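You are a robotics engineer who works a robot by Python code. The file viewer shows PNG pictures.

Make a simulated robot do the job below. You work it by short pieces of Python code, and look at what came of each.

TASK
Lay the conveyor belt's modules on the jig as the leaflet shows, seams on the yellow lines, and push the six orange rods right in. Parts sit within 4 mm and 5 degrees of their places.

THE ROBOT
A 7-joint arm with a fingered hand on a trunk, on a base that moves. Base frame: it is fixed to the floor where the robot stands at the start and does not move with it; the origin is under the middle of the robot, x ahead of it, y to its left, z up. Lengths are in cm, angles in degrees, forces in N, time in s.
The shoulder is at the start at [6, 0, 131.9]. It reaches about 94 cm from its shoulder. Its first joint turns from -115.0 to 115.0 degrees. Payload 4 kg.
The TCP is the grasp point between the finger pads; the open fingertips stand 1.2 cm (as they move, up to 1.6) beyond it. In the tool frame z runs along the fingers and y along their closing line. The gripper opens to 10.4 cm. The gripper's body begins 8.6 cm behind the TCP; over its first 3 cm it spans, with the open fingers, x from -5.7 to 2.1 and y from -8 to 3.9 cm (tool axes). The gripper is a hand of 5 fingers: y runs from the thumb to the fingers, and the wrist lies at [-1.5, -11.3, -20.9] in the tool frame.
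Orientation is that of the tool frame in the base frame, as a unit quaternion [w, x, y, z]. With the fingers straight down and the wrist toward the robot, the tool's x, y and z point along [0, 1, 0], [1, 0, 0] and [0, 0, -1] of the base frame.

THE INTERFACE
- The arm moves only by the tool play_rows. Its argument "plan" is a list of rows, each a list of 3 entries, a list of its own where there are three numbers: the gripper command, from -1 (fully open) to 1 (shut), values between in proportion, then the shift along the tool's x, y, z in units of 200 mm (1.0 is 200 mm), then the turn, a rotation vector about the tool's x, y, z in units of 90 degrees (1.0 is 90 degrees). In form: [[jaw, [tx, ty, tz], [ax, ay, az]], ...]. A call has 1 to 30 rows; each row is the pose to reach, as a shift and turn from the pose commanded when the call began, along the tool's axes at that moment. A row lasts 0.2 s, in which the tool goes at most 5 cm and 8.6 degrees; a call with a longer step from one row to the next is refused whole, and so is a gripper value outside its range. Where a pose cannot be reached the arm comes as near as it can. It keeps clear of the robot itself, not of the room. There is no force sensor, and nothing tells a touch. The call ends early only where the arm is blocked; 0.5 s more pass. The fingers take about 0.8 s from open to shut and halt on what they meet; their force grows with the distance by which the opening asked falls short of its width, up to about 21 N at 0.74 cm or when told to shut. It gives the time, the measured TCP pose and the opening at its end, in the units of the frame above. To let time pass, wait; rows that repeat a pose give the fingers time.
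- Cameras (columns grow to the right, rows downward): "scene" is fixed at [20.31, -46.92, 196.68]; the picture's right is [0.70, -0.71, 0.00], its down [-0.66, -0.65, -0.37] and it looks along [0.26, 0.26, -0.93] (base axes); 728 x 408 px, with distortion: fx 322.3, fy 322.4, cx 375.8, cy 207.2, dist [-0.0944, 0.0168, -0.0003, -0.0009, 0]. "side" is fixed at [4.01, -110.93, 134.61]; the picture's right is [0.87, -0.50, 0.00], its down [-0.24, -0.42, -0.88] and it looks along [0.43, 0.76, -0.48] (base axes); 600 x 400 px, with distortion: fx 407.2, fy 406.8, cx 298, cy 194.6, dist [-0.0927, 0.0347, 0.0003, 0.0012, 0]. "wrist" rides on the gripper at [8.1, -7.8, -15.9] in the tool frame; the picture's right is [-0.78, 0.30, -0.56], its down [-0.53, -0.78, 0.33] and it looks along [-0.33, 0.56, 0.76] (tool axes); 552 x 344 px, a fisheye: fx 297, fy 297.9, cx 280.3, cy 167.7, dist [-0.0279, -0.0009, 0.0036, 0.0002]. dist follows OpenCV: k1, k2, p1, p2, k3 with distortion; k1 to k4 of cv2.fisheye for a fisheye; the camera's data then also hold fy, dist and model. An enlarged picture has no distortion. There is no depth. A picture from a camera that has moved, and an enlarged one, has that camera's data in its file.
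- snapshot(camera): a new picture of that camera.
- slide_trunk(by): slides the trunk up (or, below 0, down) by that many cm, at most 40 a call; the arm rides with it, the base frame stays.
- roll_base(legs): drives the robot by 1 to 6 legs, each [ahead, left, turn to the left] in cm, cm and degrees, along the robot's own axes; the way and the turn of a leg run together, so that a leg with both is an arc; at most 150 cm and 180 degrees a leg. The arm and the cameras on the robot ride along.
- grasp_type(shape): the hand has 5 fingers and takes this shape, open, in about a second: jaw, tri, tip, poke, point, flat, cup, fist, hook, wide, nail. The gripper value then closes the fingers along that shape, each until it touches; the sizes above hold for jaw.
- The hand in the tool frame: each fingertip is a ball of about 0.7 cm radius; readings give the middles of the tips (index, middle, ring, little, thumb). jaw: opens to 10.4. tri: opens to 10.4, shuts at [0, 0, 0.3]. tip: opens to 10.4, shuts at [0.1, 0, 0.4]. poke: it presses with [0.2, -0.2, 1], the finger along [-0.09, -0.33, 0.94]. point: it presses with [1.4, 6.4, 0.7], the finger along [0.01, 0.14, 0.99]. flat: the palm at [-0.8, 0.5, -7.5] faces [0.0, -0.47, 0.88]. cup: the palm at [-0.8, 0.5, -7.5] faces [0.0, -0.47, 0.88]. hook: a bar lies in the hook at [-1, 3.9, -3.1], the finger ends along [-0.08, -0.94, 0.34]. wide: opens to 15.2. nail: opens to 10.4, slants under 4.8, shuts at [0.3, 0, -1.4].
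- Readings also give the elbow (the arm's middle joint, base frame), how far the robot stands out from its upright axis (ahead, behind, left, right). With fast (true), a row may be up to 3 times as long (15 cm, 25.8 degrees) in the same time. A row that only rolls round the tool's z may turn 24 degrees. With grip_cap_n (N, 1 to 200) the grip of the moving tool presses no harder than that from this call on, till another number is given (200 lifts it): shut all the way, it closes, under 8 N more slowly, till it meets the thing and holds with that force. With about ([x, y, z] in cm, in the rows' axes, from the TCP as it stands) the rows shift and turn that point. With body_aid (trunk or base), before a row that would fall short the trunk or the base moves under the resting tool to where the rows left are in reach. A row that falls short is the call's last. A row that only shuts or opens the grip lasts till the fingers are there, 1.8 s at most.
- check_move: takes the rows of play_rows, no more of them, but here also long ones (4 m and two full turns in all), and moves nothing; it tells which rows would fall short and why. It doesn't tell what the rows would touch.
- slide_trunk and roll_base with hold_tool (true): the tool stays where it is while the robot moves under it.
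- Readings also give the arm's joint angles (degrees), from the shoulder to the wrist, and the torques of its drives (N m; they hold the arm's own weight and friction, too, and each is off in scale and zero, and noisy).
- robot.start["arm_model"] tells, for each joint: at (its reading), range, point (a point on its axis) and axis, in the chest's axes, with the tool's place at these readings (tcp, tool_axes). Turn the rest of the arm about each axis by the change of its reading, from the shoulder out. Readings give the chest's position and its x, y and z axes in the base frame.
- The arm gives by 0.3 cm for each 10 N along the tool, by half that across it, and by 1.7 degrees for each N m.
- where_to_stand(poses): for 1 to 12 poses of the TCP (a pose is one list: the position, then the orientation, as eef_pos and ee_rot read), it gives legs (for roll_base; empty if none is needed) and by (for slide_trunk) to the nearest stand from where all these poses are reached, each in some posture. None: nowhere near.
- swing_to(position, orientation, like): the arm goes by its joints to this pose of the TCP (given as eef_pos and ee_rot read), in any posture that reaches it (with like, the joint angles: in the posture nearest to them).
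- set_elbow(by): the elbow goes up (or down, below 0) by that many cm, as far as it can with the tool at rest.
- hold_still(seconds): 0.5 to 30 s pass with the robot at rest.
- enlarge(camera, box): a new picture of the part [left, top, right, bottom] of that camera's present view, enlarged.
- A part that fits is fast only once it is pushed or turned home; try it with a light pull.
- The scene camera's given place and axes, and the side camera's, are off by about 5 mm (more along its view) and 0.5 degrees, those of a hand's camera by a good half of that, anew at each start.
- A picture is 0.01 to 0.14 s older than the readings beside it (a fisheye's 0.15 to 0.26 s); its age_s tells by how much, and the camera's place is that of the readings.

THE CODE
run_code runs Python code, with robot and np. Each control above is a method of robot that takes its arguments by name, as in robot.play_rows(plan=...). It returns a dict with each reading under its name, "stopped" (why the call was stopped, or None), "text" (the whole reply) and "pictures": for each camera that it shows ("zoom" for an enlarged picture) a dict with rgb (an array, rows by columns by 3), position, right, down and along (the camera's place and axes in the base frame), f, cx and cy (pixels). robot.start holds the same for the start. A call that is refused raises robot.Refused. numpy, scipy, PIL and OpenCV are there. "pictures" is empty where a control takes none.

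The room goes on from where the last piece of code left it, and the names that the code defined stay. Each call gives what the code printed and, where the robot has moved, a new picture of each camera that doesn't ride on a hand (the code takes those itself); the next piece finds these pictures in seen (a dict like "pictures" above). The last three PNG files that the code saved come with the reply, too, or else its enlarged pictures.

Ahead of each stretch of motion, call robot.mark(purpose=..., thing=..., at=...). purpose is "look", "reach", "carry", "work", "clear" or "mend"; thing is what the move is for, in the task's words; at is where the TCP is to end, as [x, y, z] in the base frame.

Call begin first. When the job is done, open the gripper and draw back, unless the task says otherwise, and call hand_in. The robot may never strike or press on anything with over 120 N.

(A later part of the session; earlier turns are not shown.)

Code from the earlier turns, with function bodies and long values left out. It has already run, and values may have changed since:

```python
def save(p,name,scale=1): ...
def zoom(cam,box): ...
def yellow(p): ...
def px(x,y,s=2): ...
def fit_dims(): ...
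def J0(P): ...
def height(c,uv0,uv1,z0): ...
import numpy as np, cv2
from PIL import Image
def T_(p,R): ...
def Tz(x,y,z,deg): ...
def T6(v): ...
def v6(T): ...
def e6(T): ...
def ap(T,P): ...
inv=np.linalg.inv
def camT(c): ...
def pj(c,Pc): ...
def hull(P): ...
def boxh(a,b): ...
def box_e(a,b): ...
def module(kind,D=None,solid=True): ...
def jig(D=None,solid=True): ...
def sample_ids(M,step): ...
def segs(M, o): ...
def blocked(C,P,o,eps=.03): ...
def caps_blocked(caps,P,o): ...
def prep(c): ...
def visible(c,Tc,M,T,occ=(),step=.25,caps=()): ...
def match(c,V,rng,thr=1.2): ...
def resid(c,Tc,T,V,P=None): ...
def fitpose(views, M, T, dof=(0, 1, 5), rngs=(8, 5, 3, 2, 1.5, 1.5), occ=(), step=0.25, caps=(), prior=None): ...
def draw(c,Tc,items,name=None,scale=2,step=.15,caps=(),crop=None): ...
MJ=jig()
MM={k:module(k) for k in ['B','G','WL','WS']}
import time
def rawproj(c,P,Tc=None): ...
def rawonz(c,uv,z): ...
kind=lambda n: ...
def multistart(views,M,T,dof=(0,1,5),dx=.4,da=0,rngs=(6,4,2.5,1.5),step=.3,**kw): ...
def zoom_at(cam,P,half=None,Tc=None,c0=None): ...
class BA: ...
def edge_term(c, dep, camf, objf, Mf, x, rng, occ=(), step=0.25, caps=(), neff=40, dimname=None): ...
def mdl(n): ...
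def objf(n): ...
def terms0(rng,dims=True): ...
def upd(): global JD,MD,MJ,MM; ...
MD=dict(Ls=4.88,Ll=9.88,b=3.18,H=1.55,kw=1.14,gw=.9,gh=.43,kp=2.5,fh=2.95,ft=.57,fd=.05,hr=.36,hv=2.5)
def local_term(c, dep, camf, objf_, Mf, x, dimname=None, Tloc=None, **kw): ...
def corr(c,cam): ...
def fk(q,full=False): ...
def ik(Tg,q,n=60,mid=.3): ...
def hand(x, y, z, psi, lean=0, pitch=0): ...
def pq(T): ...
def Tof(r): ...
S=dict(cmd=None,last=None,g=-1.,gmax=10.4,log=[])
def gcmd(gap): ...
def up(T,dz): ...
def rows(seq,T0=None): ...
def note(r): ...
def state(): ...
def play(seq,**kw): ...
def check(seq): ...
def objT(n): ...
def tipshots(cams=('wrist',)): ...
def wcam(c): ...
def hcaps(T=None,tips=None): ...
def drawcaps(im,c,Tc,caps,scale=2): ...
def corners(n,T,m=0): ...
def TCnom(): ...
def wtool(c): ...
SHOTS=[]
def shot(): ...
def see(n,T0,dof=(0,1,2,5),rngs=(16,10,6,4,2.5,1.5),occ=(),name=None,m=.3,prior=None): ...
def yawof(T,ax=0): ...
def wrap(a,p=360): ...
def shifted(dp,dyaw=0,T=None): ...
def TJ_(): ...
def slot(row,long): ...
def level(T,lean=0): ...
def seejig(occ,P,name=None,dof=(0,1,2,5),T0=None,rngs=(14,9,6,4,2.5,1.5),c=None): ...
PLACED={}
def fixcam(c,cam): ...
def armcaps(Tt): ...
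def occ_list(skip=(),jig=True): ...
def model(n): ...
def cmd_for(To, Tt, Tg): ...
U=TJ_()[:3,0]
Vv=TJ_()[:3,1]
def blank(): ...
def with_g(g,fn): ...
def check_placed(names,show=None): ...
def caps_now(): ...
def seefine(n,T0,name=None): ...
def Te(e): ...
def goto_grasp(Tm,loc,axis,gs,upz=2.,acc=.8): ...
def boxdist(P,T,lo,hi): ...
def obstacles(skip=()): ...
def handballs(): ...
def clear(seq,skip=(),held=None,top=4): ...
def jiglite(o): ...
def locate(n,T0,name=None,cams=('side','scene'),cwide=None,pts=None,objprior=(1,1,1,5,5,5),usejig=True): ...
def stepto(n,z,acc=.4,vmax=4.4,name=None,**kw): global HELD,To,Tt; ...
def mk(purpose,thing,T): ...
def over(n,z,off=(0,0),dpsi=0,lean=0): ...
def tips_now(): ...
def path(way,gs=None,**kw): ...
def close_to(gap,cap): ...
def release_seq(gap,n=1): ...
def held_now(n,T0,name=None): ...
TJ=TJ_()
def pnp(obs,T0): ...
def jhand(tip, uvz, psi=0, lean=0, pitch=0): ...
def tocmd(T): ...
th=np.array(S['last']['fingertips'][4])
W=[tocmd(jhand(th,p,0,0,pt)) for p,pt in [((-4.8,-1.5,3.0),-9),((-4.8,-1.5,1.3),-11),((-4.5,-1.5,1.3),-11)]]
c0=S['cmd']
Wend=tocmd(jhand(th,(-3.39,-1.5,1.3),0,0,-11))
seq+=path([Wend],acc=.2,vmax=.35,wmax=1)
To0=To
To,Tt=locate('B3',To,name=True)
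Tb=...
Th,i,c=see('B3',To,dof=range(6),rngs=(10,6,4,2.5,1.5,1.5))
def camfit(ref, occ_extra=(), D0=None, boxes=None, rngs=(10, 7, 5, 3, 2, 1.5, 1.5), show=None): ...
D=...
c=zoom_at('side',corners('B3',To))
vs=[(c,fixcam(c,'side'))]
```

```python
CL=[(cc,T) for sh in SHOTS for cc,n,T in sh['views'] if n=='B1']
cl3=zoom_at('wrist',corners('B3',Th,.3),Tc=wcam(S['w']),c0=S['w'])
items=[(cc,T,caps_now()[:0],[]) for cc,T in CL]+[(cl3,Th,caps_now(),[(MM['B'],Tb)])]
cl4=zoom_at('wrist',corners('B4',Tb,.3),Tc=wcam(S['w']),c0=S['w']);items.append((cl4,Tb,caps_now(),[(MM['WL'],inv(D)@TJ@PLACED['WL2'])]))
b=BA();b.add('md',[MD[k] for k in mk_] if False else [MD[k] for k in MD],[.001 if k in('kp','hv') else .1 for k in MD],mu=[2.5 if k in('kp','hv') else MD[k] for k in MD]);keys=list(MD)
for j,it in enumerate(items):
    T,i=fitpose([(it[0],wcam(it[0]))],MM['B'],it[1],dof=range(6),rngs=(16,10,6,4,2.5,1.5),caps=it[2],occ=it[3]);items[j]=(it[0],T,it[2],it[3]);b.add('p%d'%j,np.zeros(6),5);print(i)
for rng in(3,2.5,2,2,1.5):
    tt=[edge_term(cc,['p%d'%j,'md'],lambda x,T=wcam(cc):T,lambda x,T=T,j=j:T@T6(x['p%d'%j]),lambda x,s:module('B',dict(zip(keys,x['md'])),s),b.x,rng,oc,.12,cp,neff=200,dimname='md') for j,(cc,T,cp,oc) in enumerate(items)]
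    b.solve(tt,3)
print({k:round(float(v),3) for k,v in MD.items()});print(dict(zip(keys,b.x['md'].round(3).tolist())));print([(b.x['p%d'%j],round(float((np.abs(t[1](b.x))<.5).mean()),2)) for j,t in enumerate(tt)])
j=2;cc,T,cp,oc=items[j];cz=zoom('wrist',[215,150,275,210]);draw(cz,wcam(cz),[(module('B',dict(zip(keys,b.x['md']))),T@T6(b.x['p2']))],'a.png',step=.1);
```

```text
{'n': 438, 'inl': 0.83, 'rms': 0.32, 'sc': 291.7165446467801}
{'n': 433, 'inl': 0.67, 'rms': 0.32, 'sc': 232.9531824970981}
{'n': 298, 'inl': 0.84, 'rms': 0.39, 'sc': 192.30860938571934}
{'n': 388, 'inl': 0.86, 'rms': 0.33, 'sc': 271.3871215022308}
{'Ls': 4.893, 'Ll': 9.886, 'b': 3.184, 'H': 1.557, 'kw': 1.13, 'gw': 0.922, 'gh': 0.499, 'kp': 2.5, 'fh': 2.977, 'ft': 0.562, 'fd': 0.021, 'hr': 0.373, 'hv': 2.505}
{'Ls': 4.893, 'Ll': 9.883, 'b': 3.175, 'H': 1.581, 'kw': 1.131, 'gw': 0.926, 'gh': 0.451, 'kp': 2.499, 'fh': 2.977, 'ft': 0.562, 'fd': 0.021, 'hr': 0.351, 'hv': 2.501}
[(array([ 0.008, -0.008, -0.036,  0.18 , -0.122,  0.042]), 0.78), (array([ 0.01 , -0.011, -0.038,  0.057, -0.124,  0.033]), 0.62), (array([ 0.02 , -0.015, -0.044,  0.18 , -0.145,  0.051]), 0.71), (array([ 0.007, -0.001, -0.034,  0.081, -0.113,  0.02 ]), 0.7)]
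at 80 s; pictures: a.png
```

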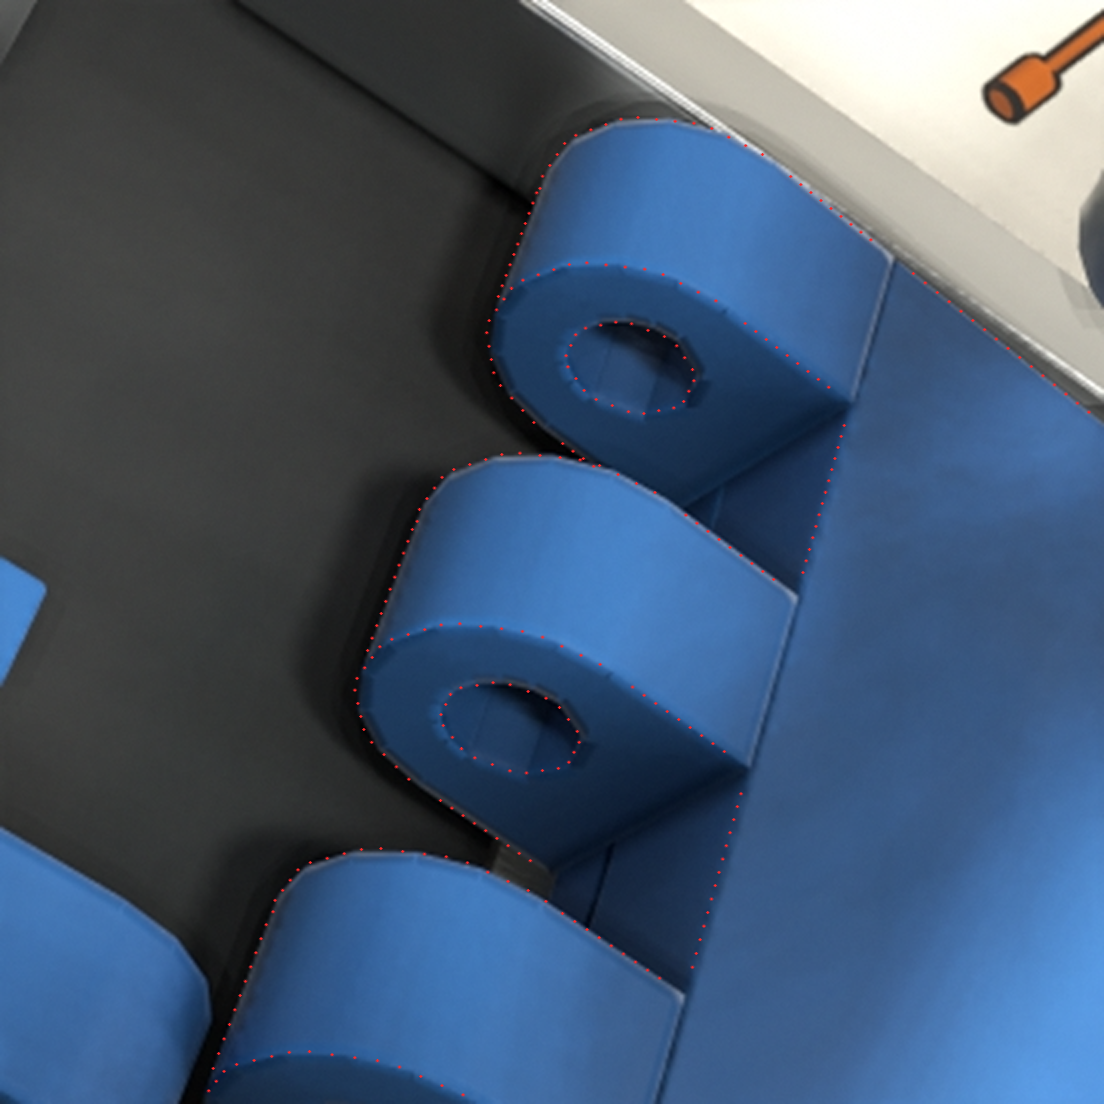

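```python
MD.update(H=1.582,hr=.353,gh=.45,kw=1.135,b=3.18,hv=2.503,Ll=9.89,Ls=4.89);MM={k:module(k) for k in ['B','G','WL','WS']}
def camfit(ref,ex,pics,D0,rngs=(8,5,3,2,1.5)):
    TJ=TJ_();cp=caps_now();Tc=wcam(pics[0]);Cw=T_(S['Tw'][:3,3],np.eye(3));Dw=lambda x:Cw@T6(x['d'])@inv(Cw)
    b=BA();b.add('d',v6(inv(Cw)@D0@Cw),[.25,.25,.25,.2,.2,.2],mu=np.zeros(6));camf=lambda x:Dw(x)@Tc
    ML=jiglite(ap(inv(TJ),Tc[:3,3]));oth=[(k,model(k),TJ@PLACED[k]) for k in ref]
    for rw in rngs:
        cpw=[(ap(Dw(b.x),p),ap(Dw(b.x),q),r) for p,q,r in cp];tt=[];e2=[(m,Dw(b.x)@T) for m,T in ex]
        for cw in pics:
            tt.append(edge_term(cw,['d'],camf,lambda x:TJ,lambda x,s:ML,b.x,rw,[(m,T) for k,m,T in oth]+e2,.2,cpw,neff=20))
            for k,m,T in oth: tt.append(edge_term(cw,['d'],camf,lambda x,T=T:T,lambda x,s,m=m:m,b.x,rw,[(m2,T2) for k2,m2,T2 in oth if k2!=k and np.linalg.norm(T2[:3,3]-T[:3,3])<11]+e2+[(MJ,TJ)],.35,cpw,neff=30))
        b.solve(tt,3)
    r=np.concatenate([t[1](b.x) for t in tt]);return Dw(b.x),b.x['d'],round(float((np.abs(r)<.8).mean()),2)
CW0=[[110,110,330,330],[130,30,300,200],[270,190,424,344]]
def locate(n,T0,name=None,cams=('side','scene'),cwide=None,pts=None,objprior=(1,1,1,5,5,5),bias=.07):
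    w=S['w'];M=model(n);TJ=TJ_();cp=caps_now();pts=pts or (lambda T:corners(n,T,.3))
    ref=[k for k,T in PLACED.items() if k!=n and k[0]!='R' and np.linalg.norm((TJ@T)[:3,3]-T0[:3,3])<12.5];oc=[(model(k),TJ@PLACED[k]) for k in ref]
    c=zoom_at('wrist',pts(T0),Tc=wcam(w),c0=w);Tc=wcam(c)
    T1,i1=fitpose([(c,Tc)],M,T0,dof=range(6),rngs=(14,9,6,4,2.5,1.5),caps=cp,occ=oc+[(MJ,TJ)],prior=objprior,step=.2)
    if i1['inl']<.68:
        for d in([.2,0,0],[-.2,0,0],[0,.2,0],[0,-.2,0],[0,0,.25],[0,0,-.25]):
            T2,i2=fitpose([(c,Tc)],M,T0@Tz(*d,0),dof=range(6),rngs=(14,9,6,4,2.5,1.5),caps=cp,occ=oc+[(MJ,TJ)],prior=objprior,step=.2)
            if i2['sc']>i1['sc']:T1,i1=T2,i2
            if i1['inl']>.75:break
    rayv=T1[:3,3]-Tc[:3,3];rayv/=np.linalg.norm(rayv);B_=T_(bias*rayv,np.eye(3));T1=B_@T1
    fx=[(zoom_at(cam,pts(T1)),cam) for cam in cams];acp=armcaps(S['Tw']);vs=[(cf,fixcam(cf,cam)) for cf,cam in fx];best=None
    for d in([0,0,0],[.15,0,0],[-.15,0,0],[0,0,.15],[0,0,-.15]):
        Tf,i2=fitpose(vs,M,T_(d,np.eye(3))@T1,dof=range(6),rngs=(7,5,3,2,1.5),occ=oc+[(MJ,TJ)],caps=acp,step=.2,prior=[.2,.2,.2,.4,.4,.4])
        if best is None or i2['sc']>best[1]['sc']:best=(Tf,i2)
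        if i2['inl']>.78:break
    Tf,i2=best
    pics=[zoom('wrist',b) for b in (cwide or CW0)];best=None;d0=Tf[:3,3]-T1[:3,3]
    for d in(d0,np.zeros(3),d0+[-.12,0,0],d0+[.12,0,0],d0+[0,.12,0],d0+[0,-.12,0]):
        o=camfit(ref,[(M,T1)],pics,T_(d,np.eye(3)))
        if best is None or o[2]>best[2]:best=o
        if o[2]>.72:break
    D,dv,inl=best;cpw=[(ap(D,p),ap(D,q),r) for p,q,r in cp]
    b=BA();b.add('o',np.zeros(6),[.2,.2,.2,1,1,1]);b.add('c',np.zeros(3),.025);b.add('s',[0.],.05);of=lambda x:D@T1@T6(x['o']);camf=lambda x:T_(x['c']+x['s'][0]*rayv,np.eye(3))@D@B_@Tc
    for rf in(4,3,2,1.5):
        tt=[('held',edge_term(c,['o','c','s'],camf,of,lambda x,s:M,b.x,2,oc+[(MJ,TJ)],.2,cpw,neff=60))]+[(cam,edge_term(cf,['o'],lambda x,T=fixcam(cf,cam):T,of,lambda x,s:M,b.x,rf,oc+[(MJ,TJ)],.2,acp,neff=25)) for cf,cam in fx]
        b.solve([t for _,t in tt],3)
    To=of(b.x);Tt=D@S['Tw']
    print(' wrist',e6(inv(TJ)@D@T1),i1['inl'],'cam',dv,inl,'\n fixed',e6(inv(TJ)@Tf),i2['n'],i2['inl'],[(k,len(t[1](b.x)),round(float((np.abs(t[1](b.x))<.8).mean()),2)) for k,t in tt if len(t[1](b.x))>20])
    print(' ',n,'in jig',e6(inv(TJ)@To),'| in tool',e6(inv(Tt)@To),'| tool-cmd',Tt[:3,3]-S['cmd'][:3,3],'tips',S['last']['fingertips'])
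    if name:
        ML=jiglite(ap(inv(TJ),Tc[:3,3]));im0=draw(c,D@Tc,[(M,To),(ML,TJ)]+oc,caps=cpw,step=.2,scale=1.5)
        ims=[draw(cf,fixcam(cf,cam),[(M,To)]+[(dict(E=m['E'][:1]*0+[[0,0,-99],[0,0,-98]],S=[],C=m['C']),T) for m,T in oc],caps=acp,step=.25,scale=1.5) for cf,cam in fx]
        def crop(im,cf,cam):
            u=(pj(cf,ap(inv(fixcam(cf,cam)),[To[:3,3]+[0,0,1]]))[0]*1.5).astype(int);im=np.pad(im,((400,400),(400,400),(0,0)));return im[u[1]+400-207:u[1]+400+207,u[0]+400-330:u[0]+400+330]
        ims=[crop(im,*f) for im,f in zip(ims,fx)]
        while len(ims)<2: ims.append(ims[0]*0)
        Image.fromarray(np.hstack([im0,np.vstack(ims)])).save('a.png')
    else: blank()
    return To,Tt
PLACED.update(check_placed(['B1','WL2','B4']))
To,Tt=locate('B3',To)
du=PLACED['B4'][0,3]+5.0-(inv(TJ)@To)[0,3];print(du);assert .2<du<.5
To0=To;play(path([shifted(du*U)],acc=.15));time.sleep(.3);shot();To,Tt=locate('B3',To0@Tz(du,0,0,0),name=True)
```

```text
B1 [-2.543 15.024  0.02  -0.021 -0.005  0.036] {'n': 698, 'inl': 0.89, 'rms': 0.27, 'sc': 526.3898315428229}
WL2 [ 2.461 10.041 -0.011  0.199 -0.069  0.178] {'n': 679, 'inl': 0.94, 'rms': 0.32, 'sc': 535.5895897593899}
B4 [-2.617  5.029  0.002  0.03  -0.111  0.114] {'n': 414, 'inl': 0.8, 'rms': 0.31, 'sc': 275.4920029902397}
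 wrist [ 1.986 -1.45   0.296  5.637  0.183  1.516] 0.9 cam [-0.113  0.006  0.132  0.04  -0.052 -0.053] 0.85 
 fixed [ 2.087 -1.44   0.288  5.985 -0.053  1.453] 372 0.86 [('held', 337, 0.89), ('side', 375, 0.82)]
  B3 in jig [ 2.054 -1.474  0.308  5.758  0.048  1.539] | in tool [   0.025    0.027    2.521 -173.659  -10.721   88.36 ] | tool-cmd [-0.256 -0.066  0.123] tips [[0.61, 5.36, 0.43], [-1.08, 5.37, 0.47], [-2.69, 5.54, 0.0], [-4.31, 5.17, -1.57], [0.0, -5.41, 0.38]]
0.3294220576586966
t 80.7 stop None pos [64.42, -32.34, 87.34] err [-0.179  0.019  0.094] [-0.135  0.287 -0.098] gap 9.42 q [107.3, 99.3, 47.2, 107.4, 4.6, -14.0, -110.9] chest [26.05, -6.07, 132.23]
 wrist [ 2.483 -1.458  0.272  5.639  0.182  1.024] 0.86 cam [-0.062  0.04  -0.048  0.022 -0.056  0.091] 0.86 
 fixed [ 2.504 -1.453  0.294  6.012  0.04   0.967] 369 0.88 [('held', 336, 0.86), ('side', 377, 0.88)]
  B3 in jig [ 2.497 -1.454  0.294  5.766  0.098  1.027] | in tool [  -0.003   -0.012    2.508 -173.691  -10.813   88.895] | tool-cmd [-0.101 -0.025  0.103] tips [[0.61, 5.36, 0.43], [-1.08, 5.37, 0.47], [-2.69, 5.54, 0.0], [-4.31, 5.17, -1.57], [0.0, -5.41, 0.38]]
at 81 s; pictures: scene, side, a.png
```

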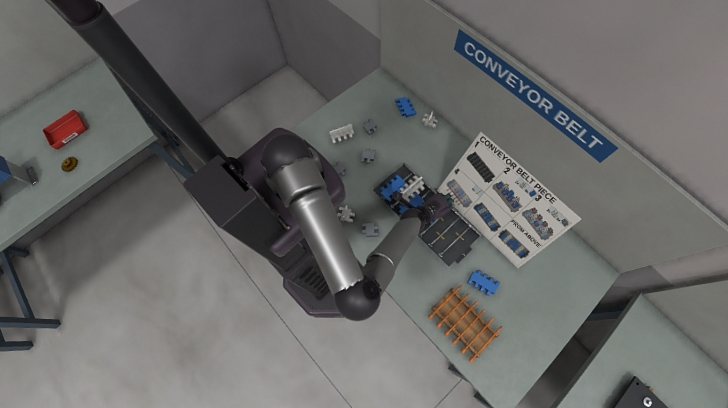

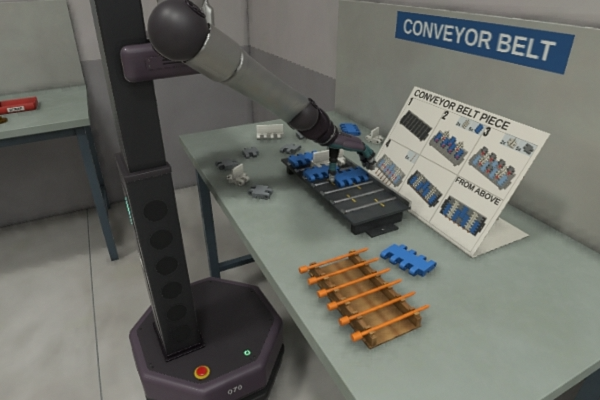

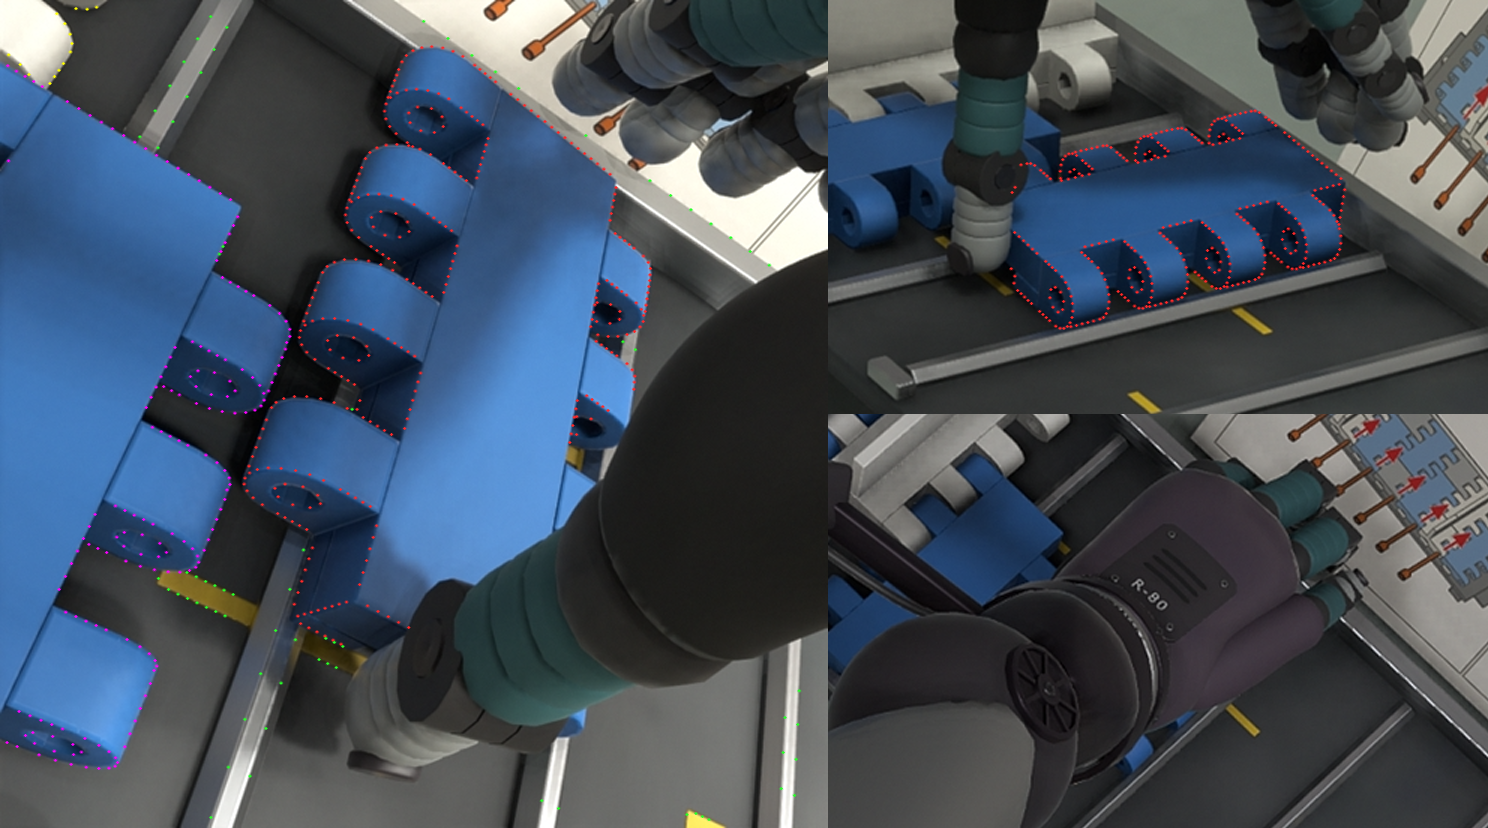

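```python
th2=np.array([0,-3.8,.3])
Wa=shifted(-.5*U+[0,0,2.2]);Wb=tocmd(jhand(th2,(-1.85,-6.3,3.4),-2.6));Wc=tocmd(jhand(th2,(-1.85,-6.1,1.38),-2.6))
mk('mend','fallen blue module of row 4',tocmd(jhand(th2,(-1.85,-4.1,1.38),-2.6)))
g6=gcmd(6.04);seq=path([Wa,Wb,Wc],[S['g'],g6,g6],blend=1,acc=.7);print([round((1-g)/2*15.2,1) for g,T in seq])
seq=[(S['g'] if T[2,3]<Wa[2,3]-.9 and k<3 else g6,T) for k,(g,T) in enumerate(seq)];print([round((1-g)/2*15.2,1) for g,T in seq])
To0=To;play(seq);time.sleep(.3);shot();To,Tt=locate('B3',To0,name=True)
print(ap(inv(TJ)@Tt,S['last']['fingertips']))
```

```text
[9.4, 9.4, 9.4, 7.8, 6.0, 6.0, 6.0, 6.0]
[9.4, 9.4, 6.0, 6.0, 6.0, 6.0, 6.0, 6.0]
t 82.7 stop None pos [64.19, -37.18, 86.27] err [-0.046  0.002  0.112] [0.179 0.117 0.146] gap 6.11 q [93.4, 88.0, 40.4, 99.1, 21.0, -9.4, -107.6] chest [26.21, -6.08, 132.48]
 wrist [ 2.533 -1.455  0.253  5.911 -0.021  1.086] 0.92 cam [ 0.008 -0.131  0.247  0.005 -0.172 -0.123] 0.89 
 fixed [ 2.517 -1.431  0.284  6.028 -0.015  1.104] 420 0.87 [('held', 491, 0.9), ('side', 304, 0.86), ('scene', 118, 0.92)]
  B3 in jig [ 2.516 -1.432  0.285  5.98  -0.037  1.107] | in tool [   4.969    0.291    1.712 -174.263   -0.209   86.497] | tool-cmd [-0.06  -0.147  0.402] tips [[0.61, 3.66, 0.41], [-0.99, 3.69, 0.38], [-2.64, 3.73, 0.03], [-4.21, 3.54, -1.06], [-0.03, -3.78, 0.28]]
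[[  5.694  -5.933   1.581]
 [  5.657  -7.533   1.604]
 [  5.627  -9.185   1.946]
 [  5.367 -10.75    3.028]
 [ -1.767  -6.262   1.678]]
at 83 s; pictures: scene, side, a.png
```

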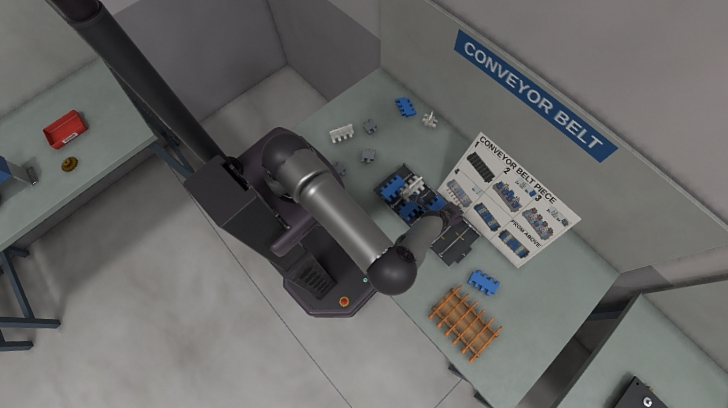

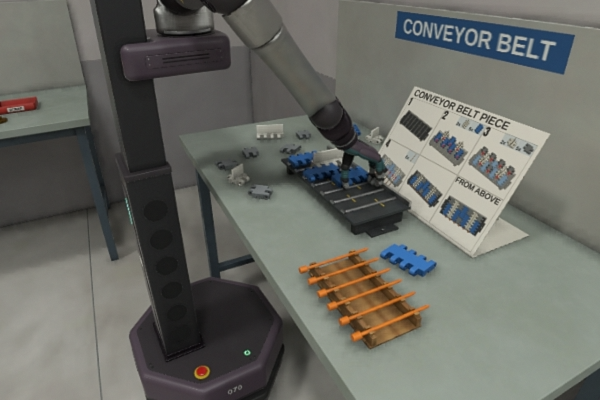

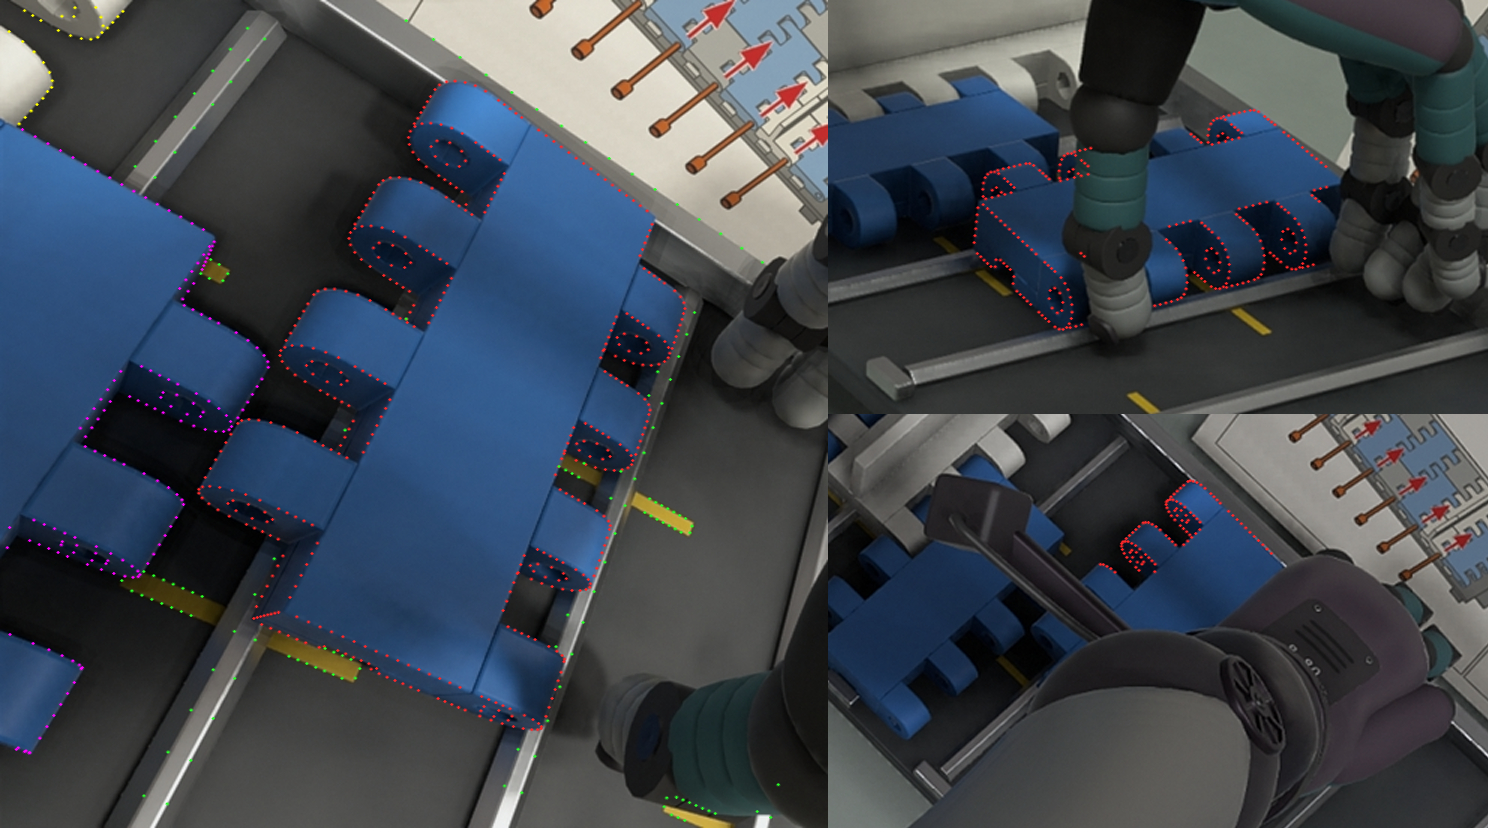

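```python
Wa=shifted(.5*Vv+[0,0,-.3]);Wb=shifted(1.3*Vv-.08*U+[0,0,-.3])
play(path([Wa,Wb],acc=.2,vmax=.35,wmax=1,blend=.2));time.sleep(.3);shot();To,Tt=locate('B3',To@Tz(-.03,.7,0,0),name=True)
print(ap(inv(TJ)@Tt,S['last']['fingertips']))
```

```text
t 84.5 stop None pos [64.15, -36.48, 86.09] err [-0.082 -0.601  0.232] [-0.322 -0.182 -0.502] gap 6.21 q [94.5, 89.4, 41.5, 100.6, 19.4, -12.4, -107.5] chest [25.99, -6.28, 132.46]
 wrist [ 2.539 -1.461  0.244  5.807 -0.136  1.04 ] 0.93 cam [-0.017 -0.131  0.009 -0.062 -0.088  0.069] 0.85 
 fixed [ 2.517 -1.429  0.288  5.95  -0.013  1.017] 391 0.88 [('held', 474, 0.93), ('side', 297, 0.87), ('scene', 94, 0.89)]
  B3 in jig [ 2.516 -1.432  0.288  5.87  -0.081  1.048] | in tool [   4.189    0.348    1.196 -173.746   -0.385   86.037] | tool-cmd [-0.074 -0.646  0.236] tips [[0.43, 3.8, 0.37], [-0.99, 3.69, 0.38], [-2.64, 3.73, 0.03], [-4.21, 3.54, -1.06], [-0.1, -3.81, 0.3]]
[[ 5.765 -5.356  1.166]
 [ 5.583 -6.768  1.164]
 [ 5.536 -8.416  1.524]
 [ 5.258 -9.967  2.622]
 [-1.862 -5.498  1.174]]
at 85 s; pictures: scene, side, a.png
```

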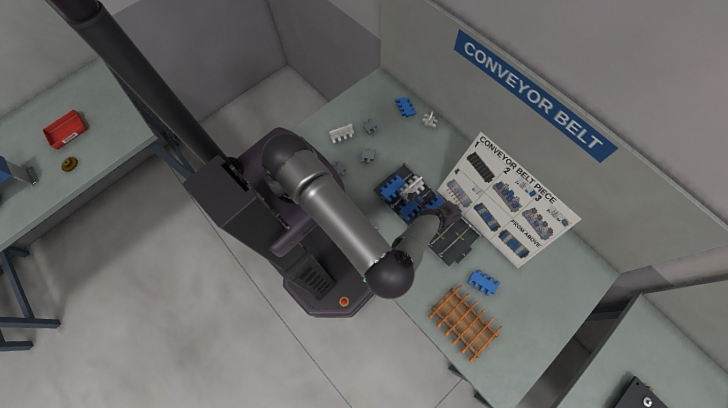

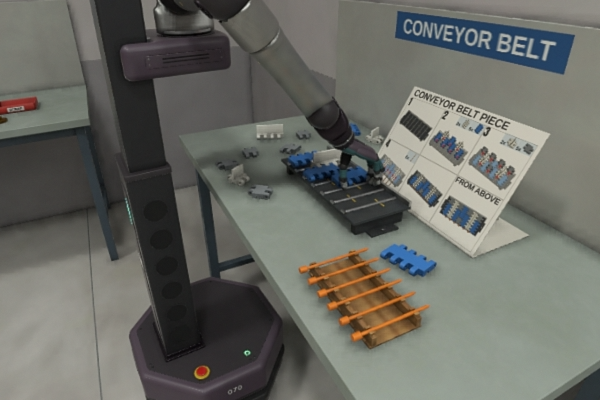

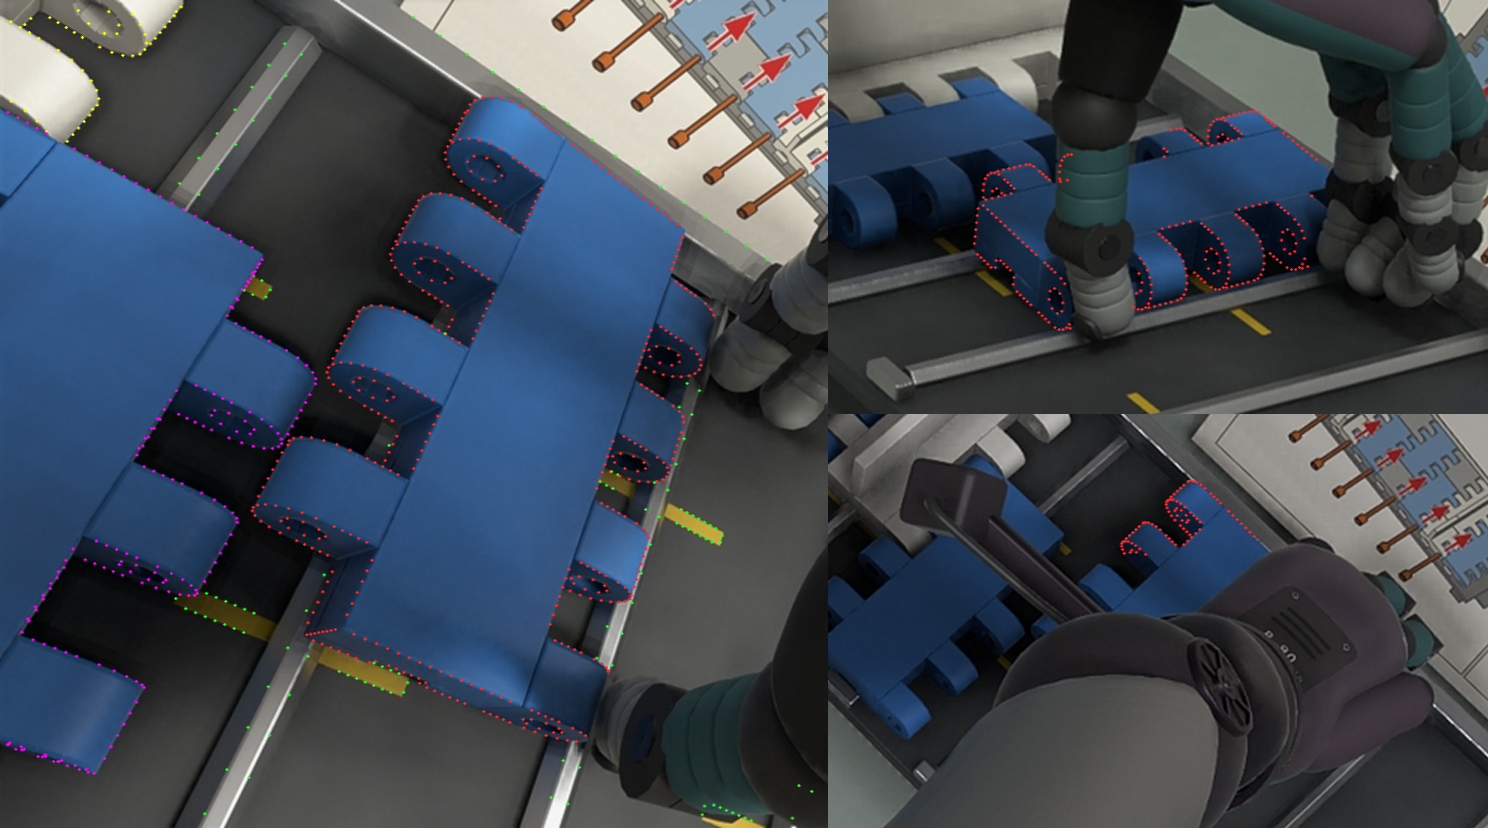

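```python
print(check_placed(['B4']).keys(),S['log'][-1][3],S['log'][-2][3])
cz=zoom_at('wrist',ap(TJ,[[-2,1.8,1],[2.5,1.8,1]]),Tc=wcam(S['w']),c0=S['w']);save(cz,'a.png',2)
cz=zoom_at('scene',ap(TJ,[[0,1.8,1]]));cz2=zoom_at('side',ap(TJ,[[1,-3,1]]))
u=pj(cz,ap(inv(fixcam(cz,'scene'))@TJ,[[0,1.8,1]]))[0].astype(int)
Image.fromarray(cz['rgb'][u[1]-80:u[1]+80,u[0]-110:u[0]+110]).resize((1100,800),Image.LANCZOS).save('b.png');save(cz2,'c.png',2.4)
```

```text
B4 [-2.612  5.032  0.004  0.092 -0.002  0.112] {'n': 579, 'inl': 0.83, 'rms': 0.32, 'sc': 373.3688027510851}
dict_keys(['B4']) [-3.45, -12.15, 4.7, 5.59, 0.42, 2.31, -0.12] [-0.09, -17.96, 6.29, 0.1, 0.01, 0.24, -0.29]
at 85 s; pictures: a.png, b.png, c.png
```

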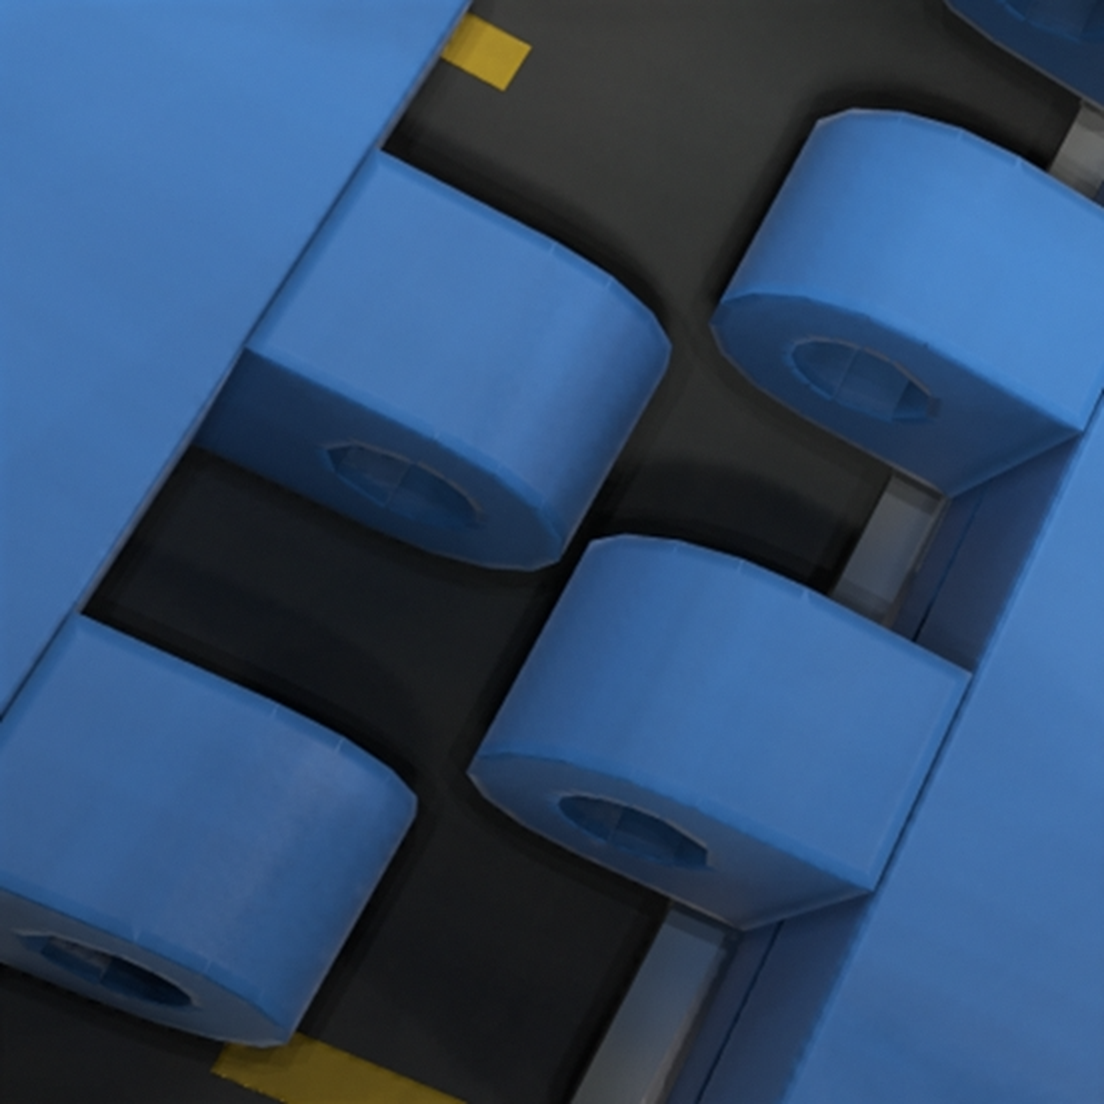

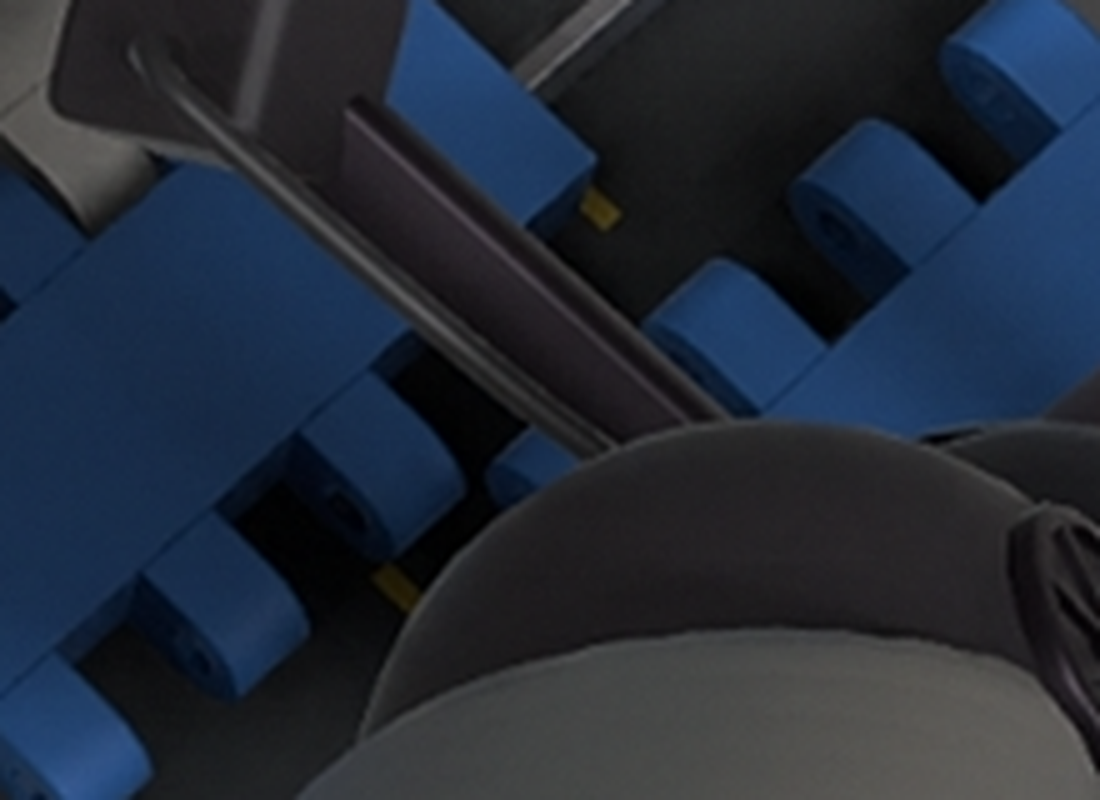

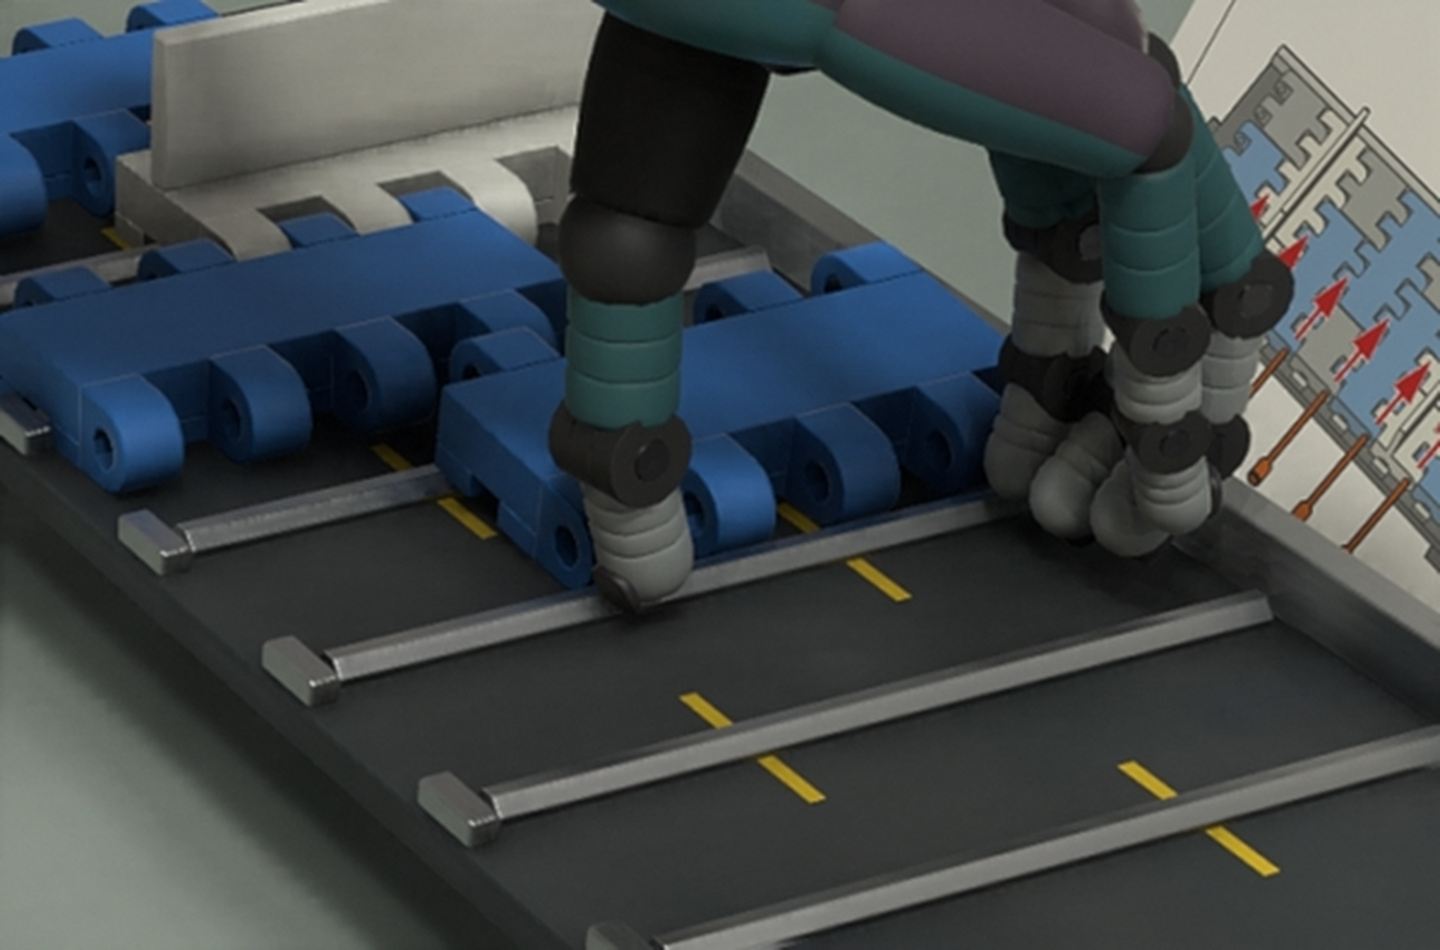

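```python
Wa=shifted(-.8*Vv+[0,0,.1]);Wb=shifted(-.8*Vv+[0,0,.45]);Wc=shifted(.15*Vv+[0,0,.45]-.06*U)
c0=S['cmd'];seq=[(S['g'],Wa),(S['g'],Wb),(S['g'],Wb)];S['cmd']=Wb;seq+=path([Wc],acc=.2,vmax=.35,wmax=1);S['cmd']=c0
play(seq);time.sleep(.3);shot();To,Tt=locate('B3',To@Tz(-.03,.6,0,0),name=True)
print(ap(inv(TJ)@Tt,S['last']['fingertips']),S['last']['joint torques'])
```

```text
t 86.8 stop None pos [64.13, -35.83, 86.33] err [-0.051 -0.104  0.022] [0.017 0.125 0.069] gap 6.16 q [94.0, 88.6, 41.1, 101.4, 19.6, -11.9, -106.8] chest [26.09, -6.11, 132.48]
 wrist [ 2.496 -0.818  0.293  6.758 -0.122  1.997] 0.94 cam [-0.06  -0.016  0.056 -0.008 -0.046 -0.052] 0.86 
 fixed [ 2.465 -0.755  0.341  7.032 -0.16   1.844] 403 0.85 [('held', 461, 0.95), ('side', 309, 0.81), ('scene', 94, 0.94)]
  B3 in jig [ 2.462 -0.763  0.344  6.884 -0.119  2.001] | in tool [   4.186    0.393    1.492 -173.277   -0.02    85.651] | tool-cmd [-0.035 -0.141  0.102] tips [[0.61, 3.69, 0.4], [-0.99, 3.69, 0.38], [-2.64, 3.73, 0.03], [-4.21, 3.54, -1.06], [0.03, -3.81, 0.27]]
[[ 5.607 -4.474  1.432]
 [ 5.542 -6.072  1.448]
 [ 5.513 -7.724  1.793]
 [ 5.257 -9.288  2.878]
 [-1.91  -4.746  1.544]] [-0.76, -17.82, 5.92, 0.75, 0.14, 0.38, -0.21]
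at 87 s; pictures: scene, side, a.png
```

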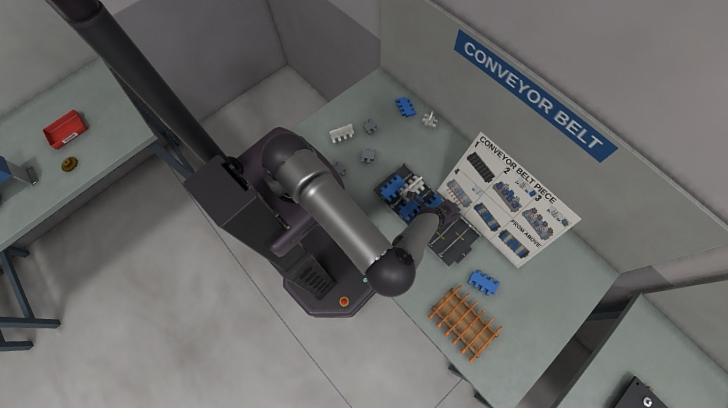

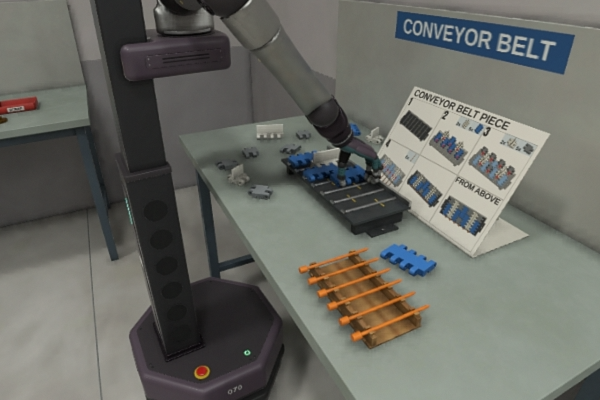

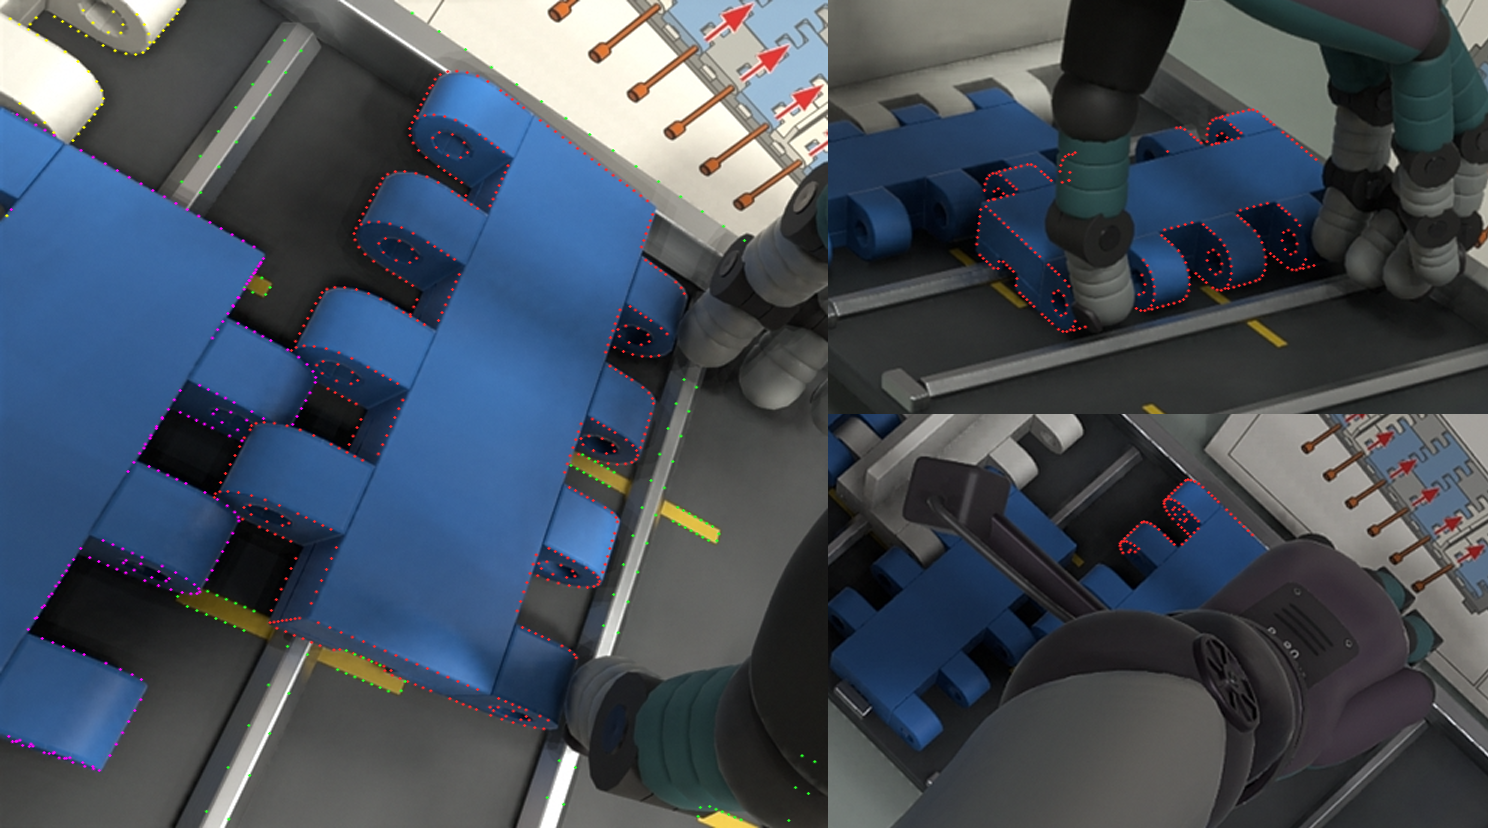

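```python
Tg=TJ@Tz(2.43,-.06,0,0.1);Tn=TJ@Tz(2.462,-.763,0,2.0)
play(path([cmd_for(Tn,Tt,Tg)],acc=.2,vmax=.3,wmax=1));time.sleep(.3);shot();To,Tt=locate('B3',Tg,name=True)
print(ap(inv(TJ)@Tt,S['last']['fingertips']),S['last']['joint torques'])
```

```text
t 88.0 stop None pos [64.04, -35.08, 86.36] err [-0.015 -0.087  0.053] [0.268 0.193 0.019] gap 5.9 q [94.8, 89.5, 41.9, 103.1, 19.3, -15.0, -105.9] chest [26.09, -6.09, 132.48]
 wrist [ 2.399 -0.024 -0.043  0.016  0.004 -0.361] 0.88 cam [-0.05  -0.072 -0.003  0.014  0.046  0.337] 0.83 
 fixed [ 2.364 -0.004  0.003  0.002  0.082 -0.384] 379 0.88 [('held', 449, 0.88), ('side', 302, 0.86), ('scene', 78, 0.92)]
  B3 in jig [ 2.362 -0.005  0.003  0.003  0.051 -0.354] | in tool [  4.267   0.347   1.855 179.732  -0.087  86.332] | tool-cmd [-0.048 -0.177  0.118] tips [[0.61, 3.69, 0.4], [-0.99, 3.69, 0.38], [-2.64, 3.73, 0.03], [-4.21, 3.54, -1.06], [-0.06, -3.83, 0.2]]
[[ 5.439 -3.895  1.442]
 [ 5.327 -5.491  1.454]
 [ 5.251 -7.141  1.796]
 [ 4.95  -8.699  2.879]
 [-2.11  -4.036  1.636]] [-0.49, -17.33, 6.42, 1.21, 0.1, 0.21, -0.19]
at 88 s; pictures: scene, side, a.png
```

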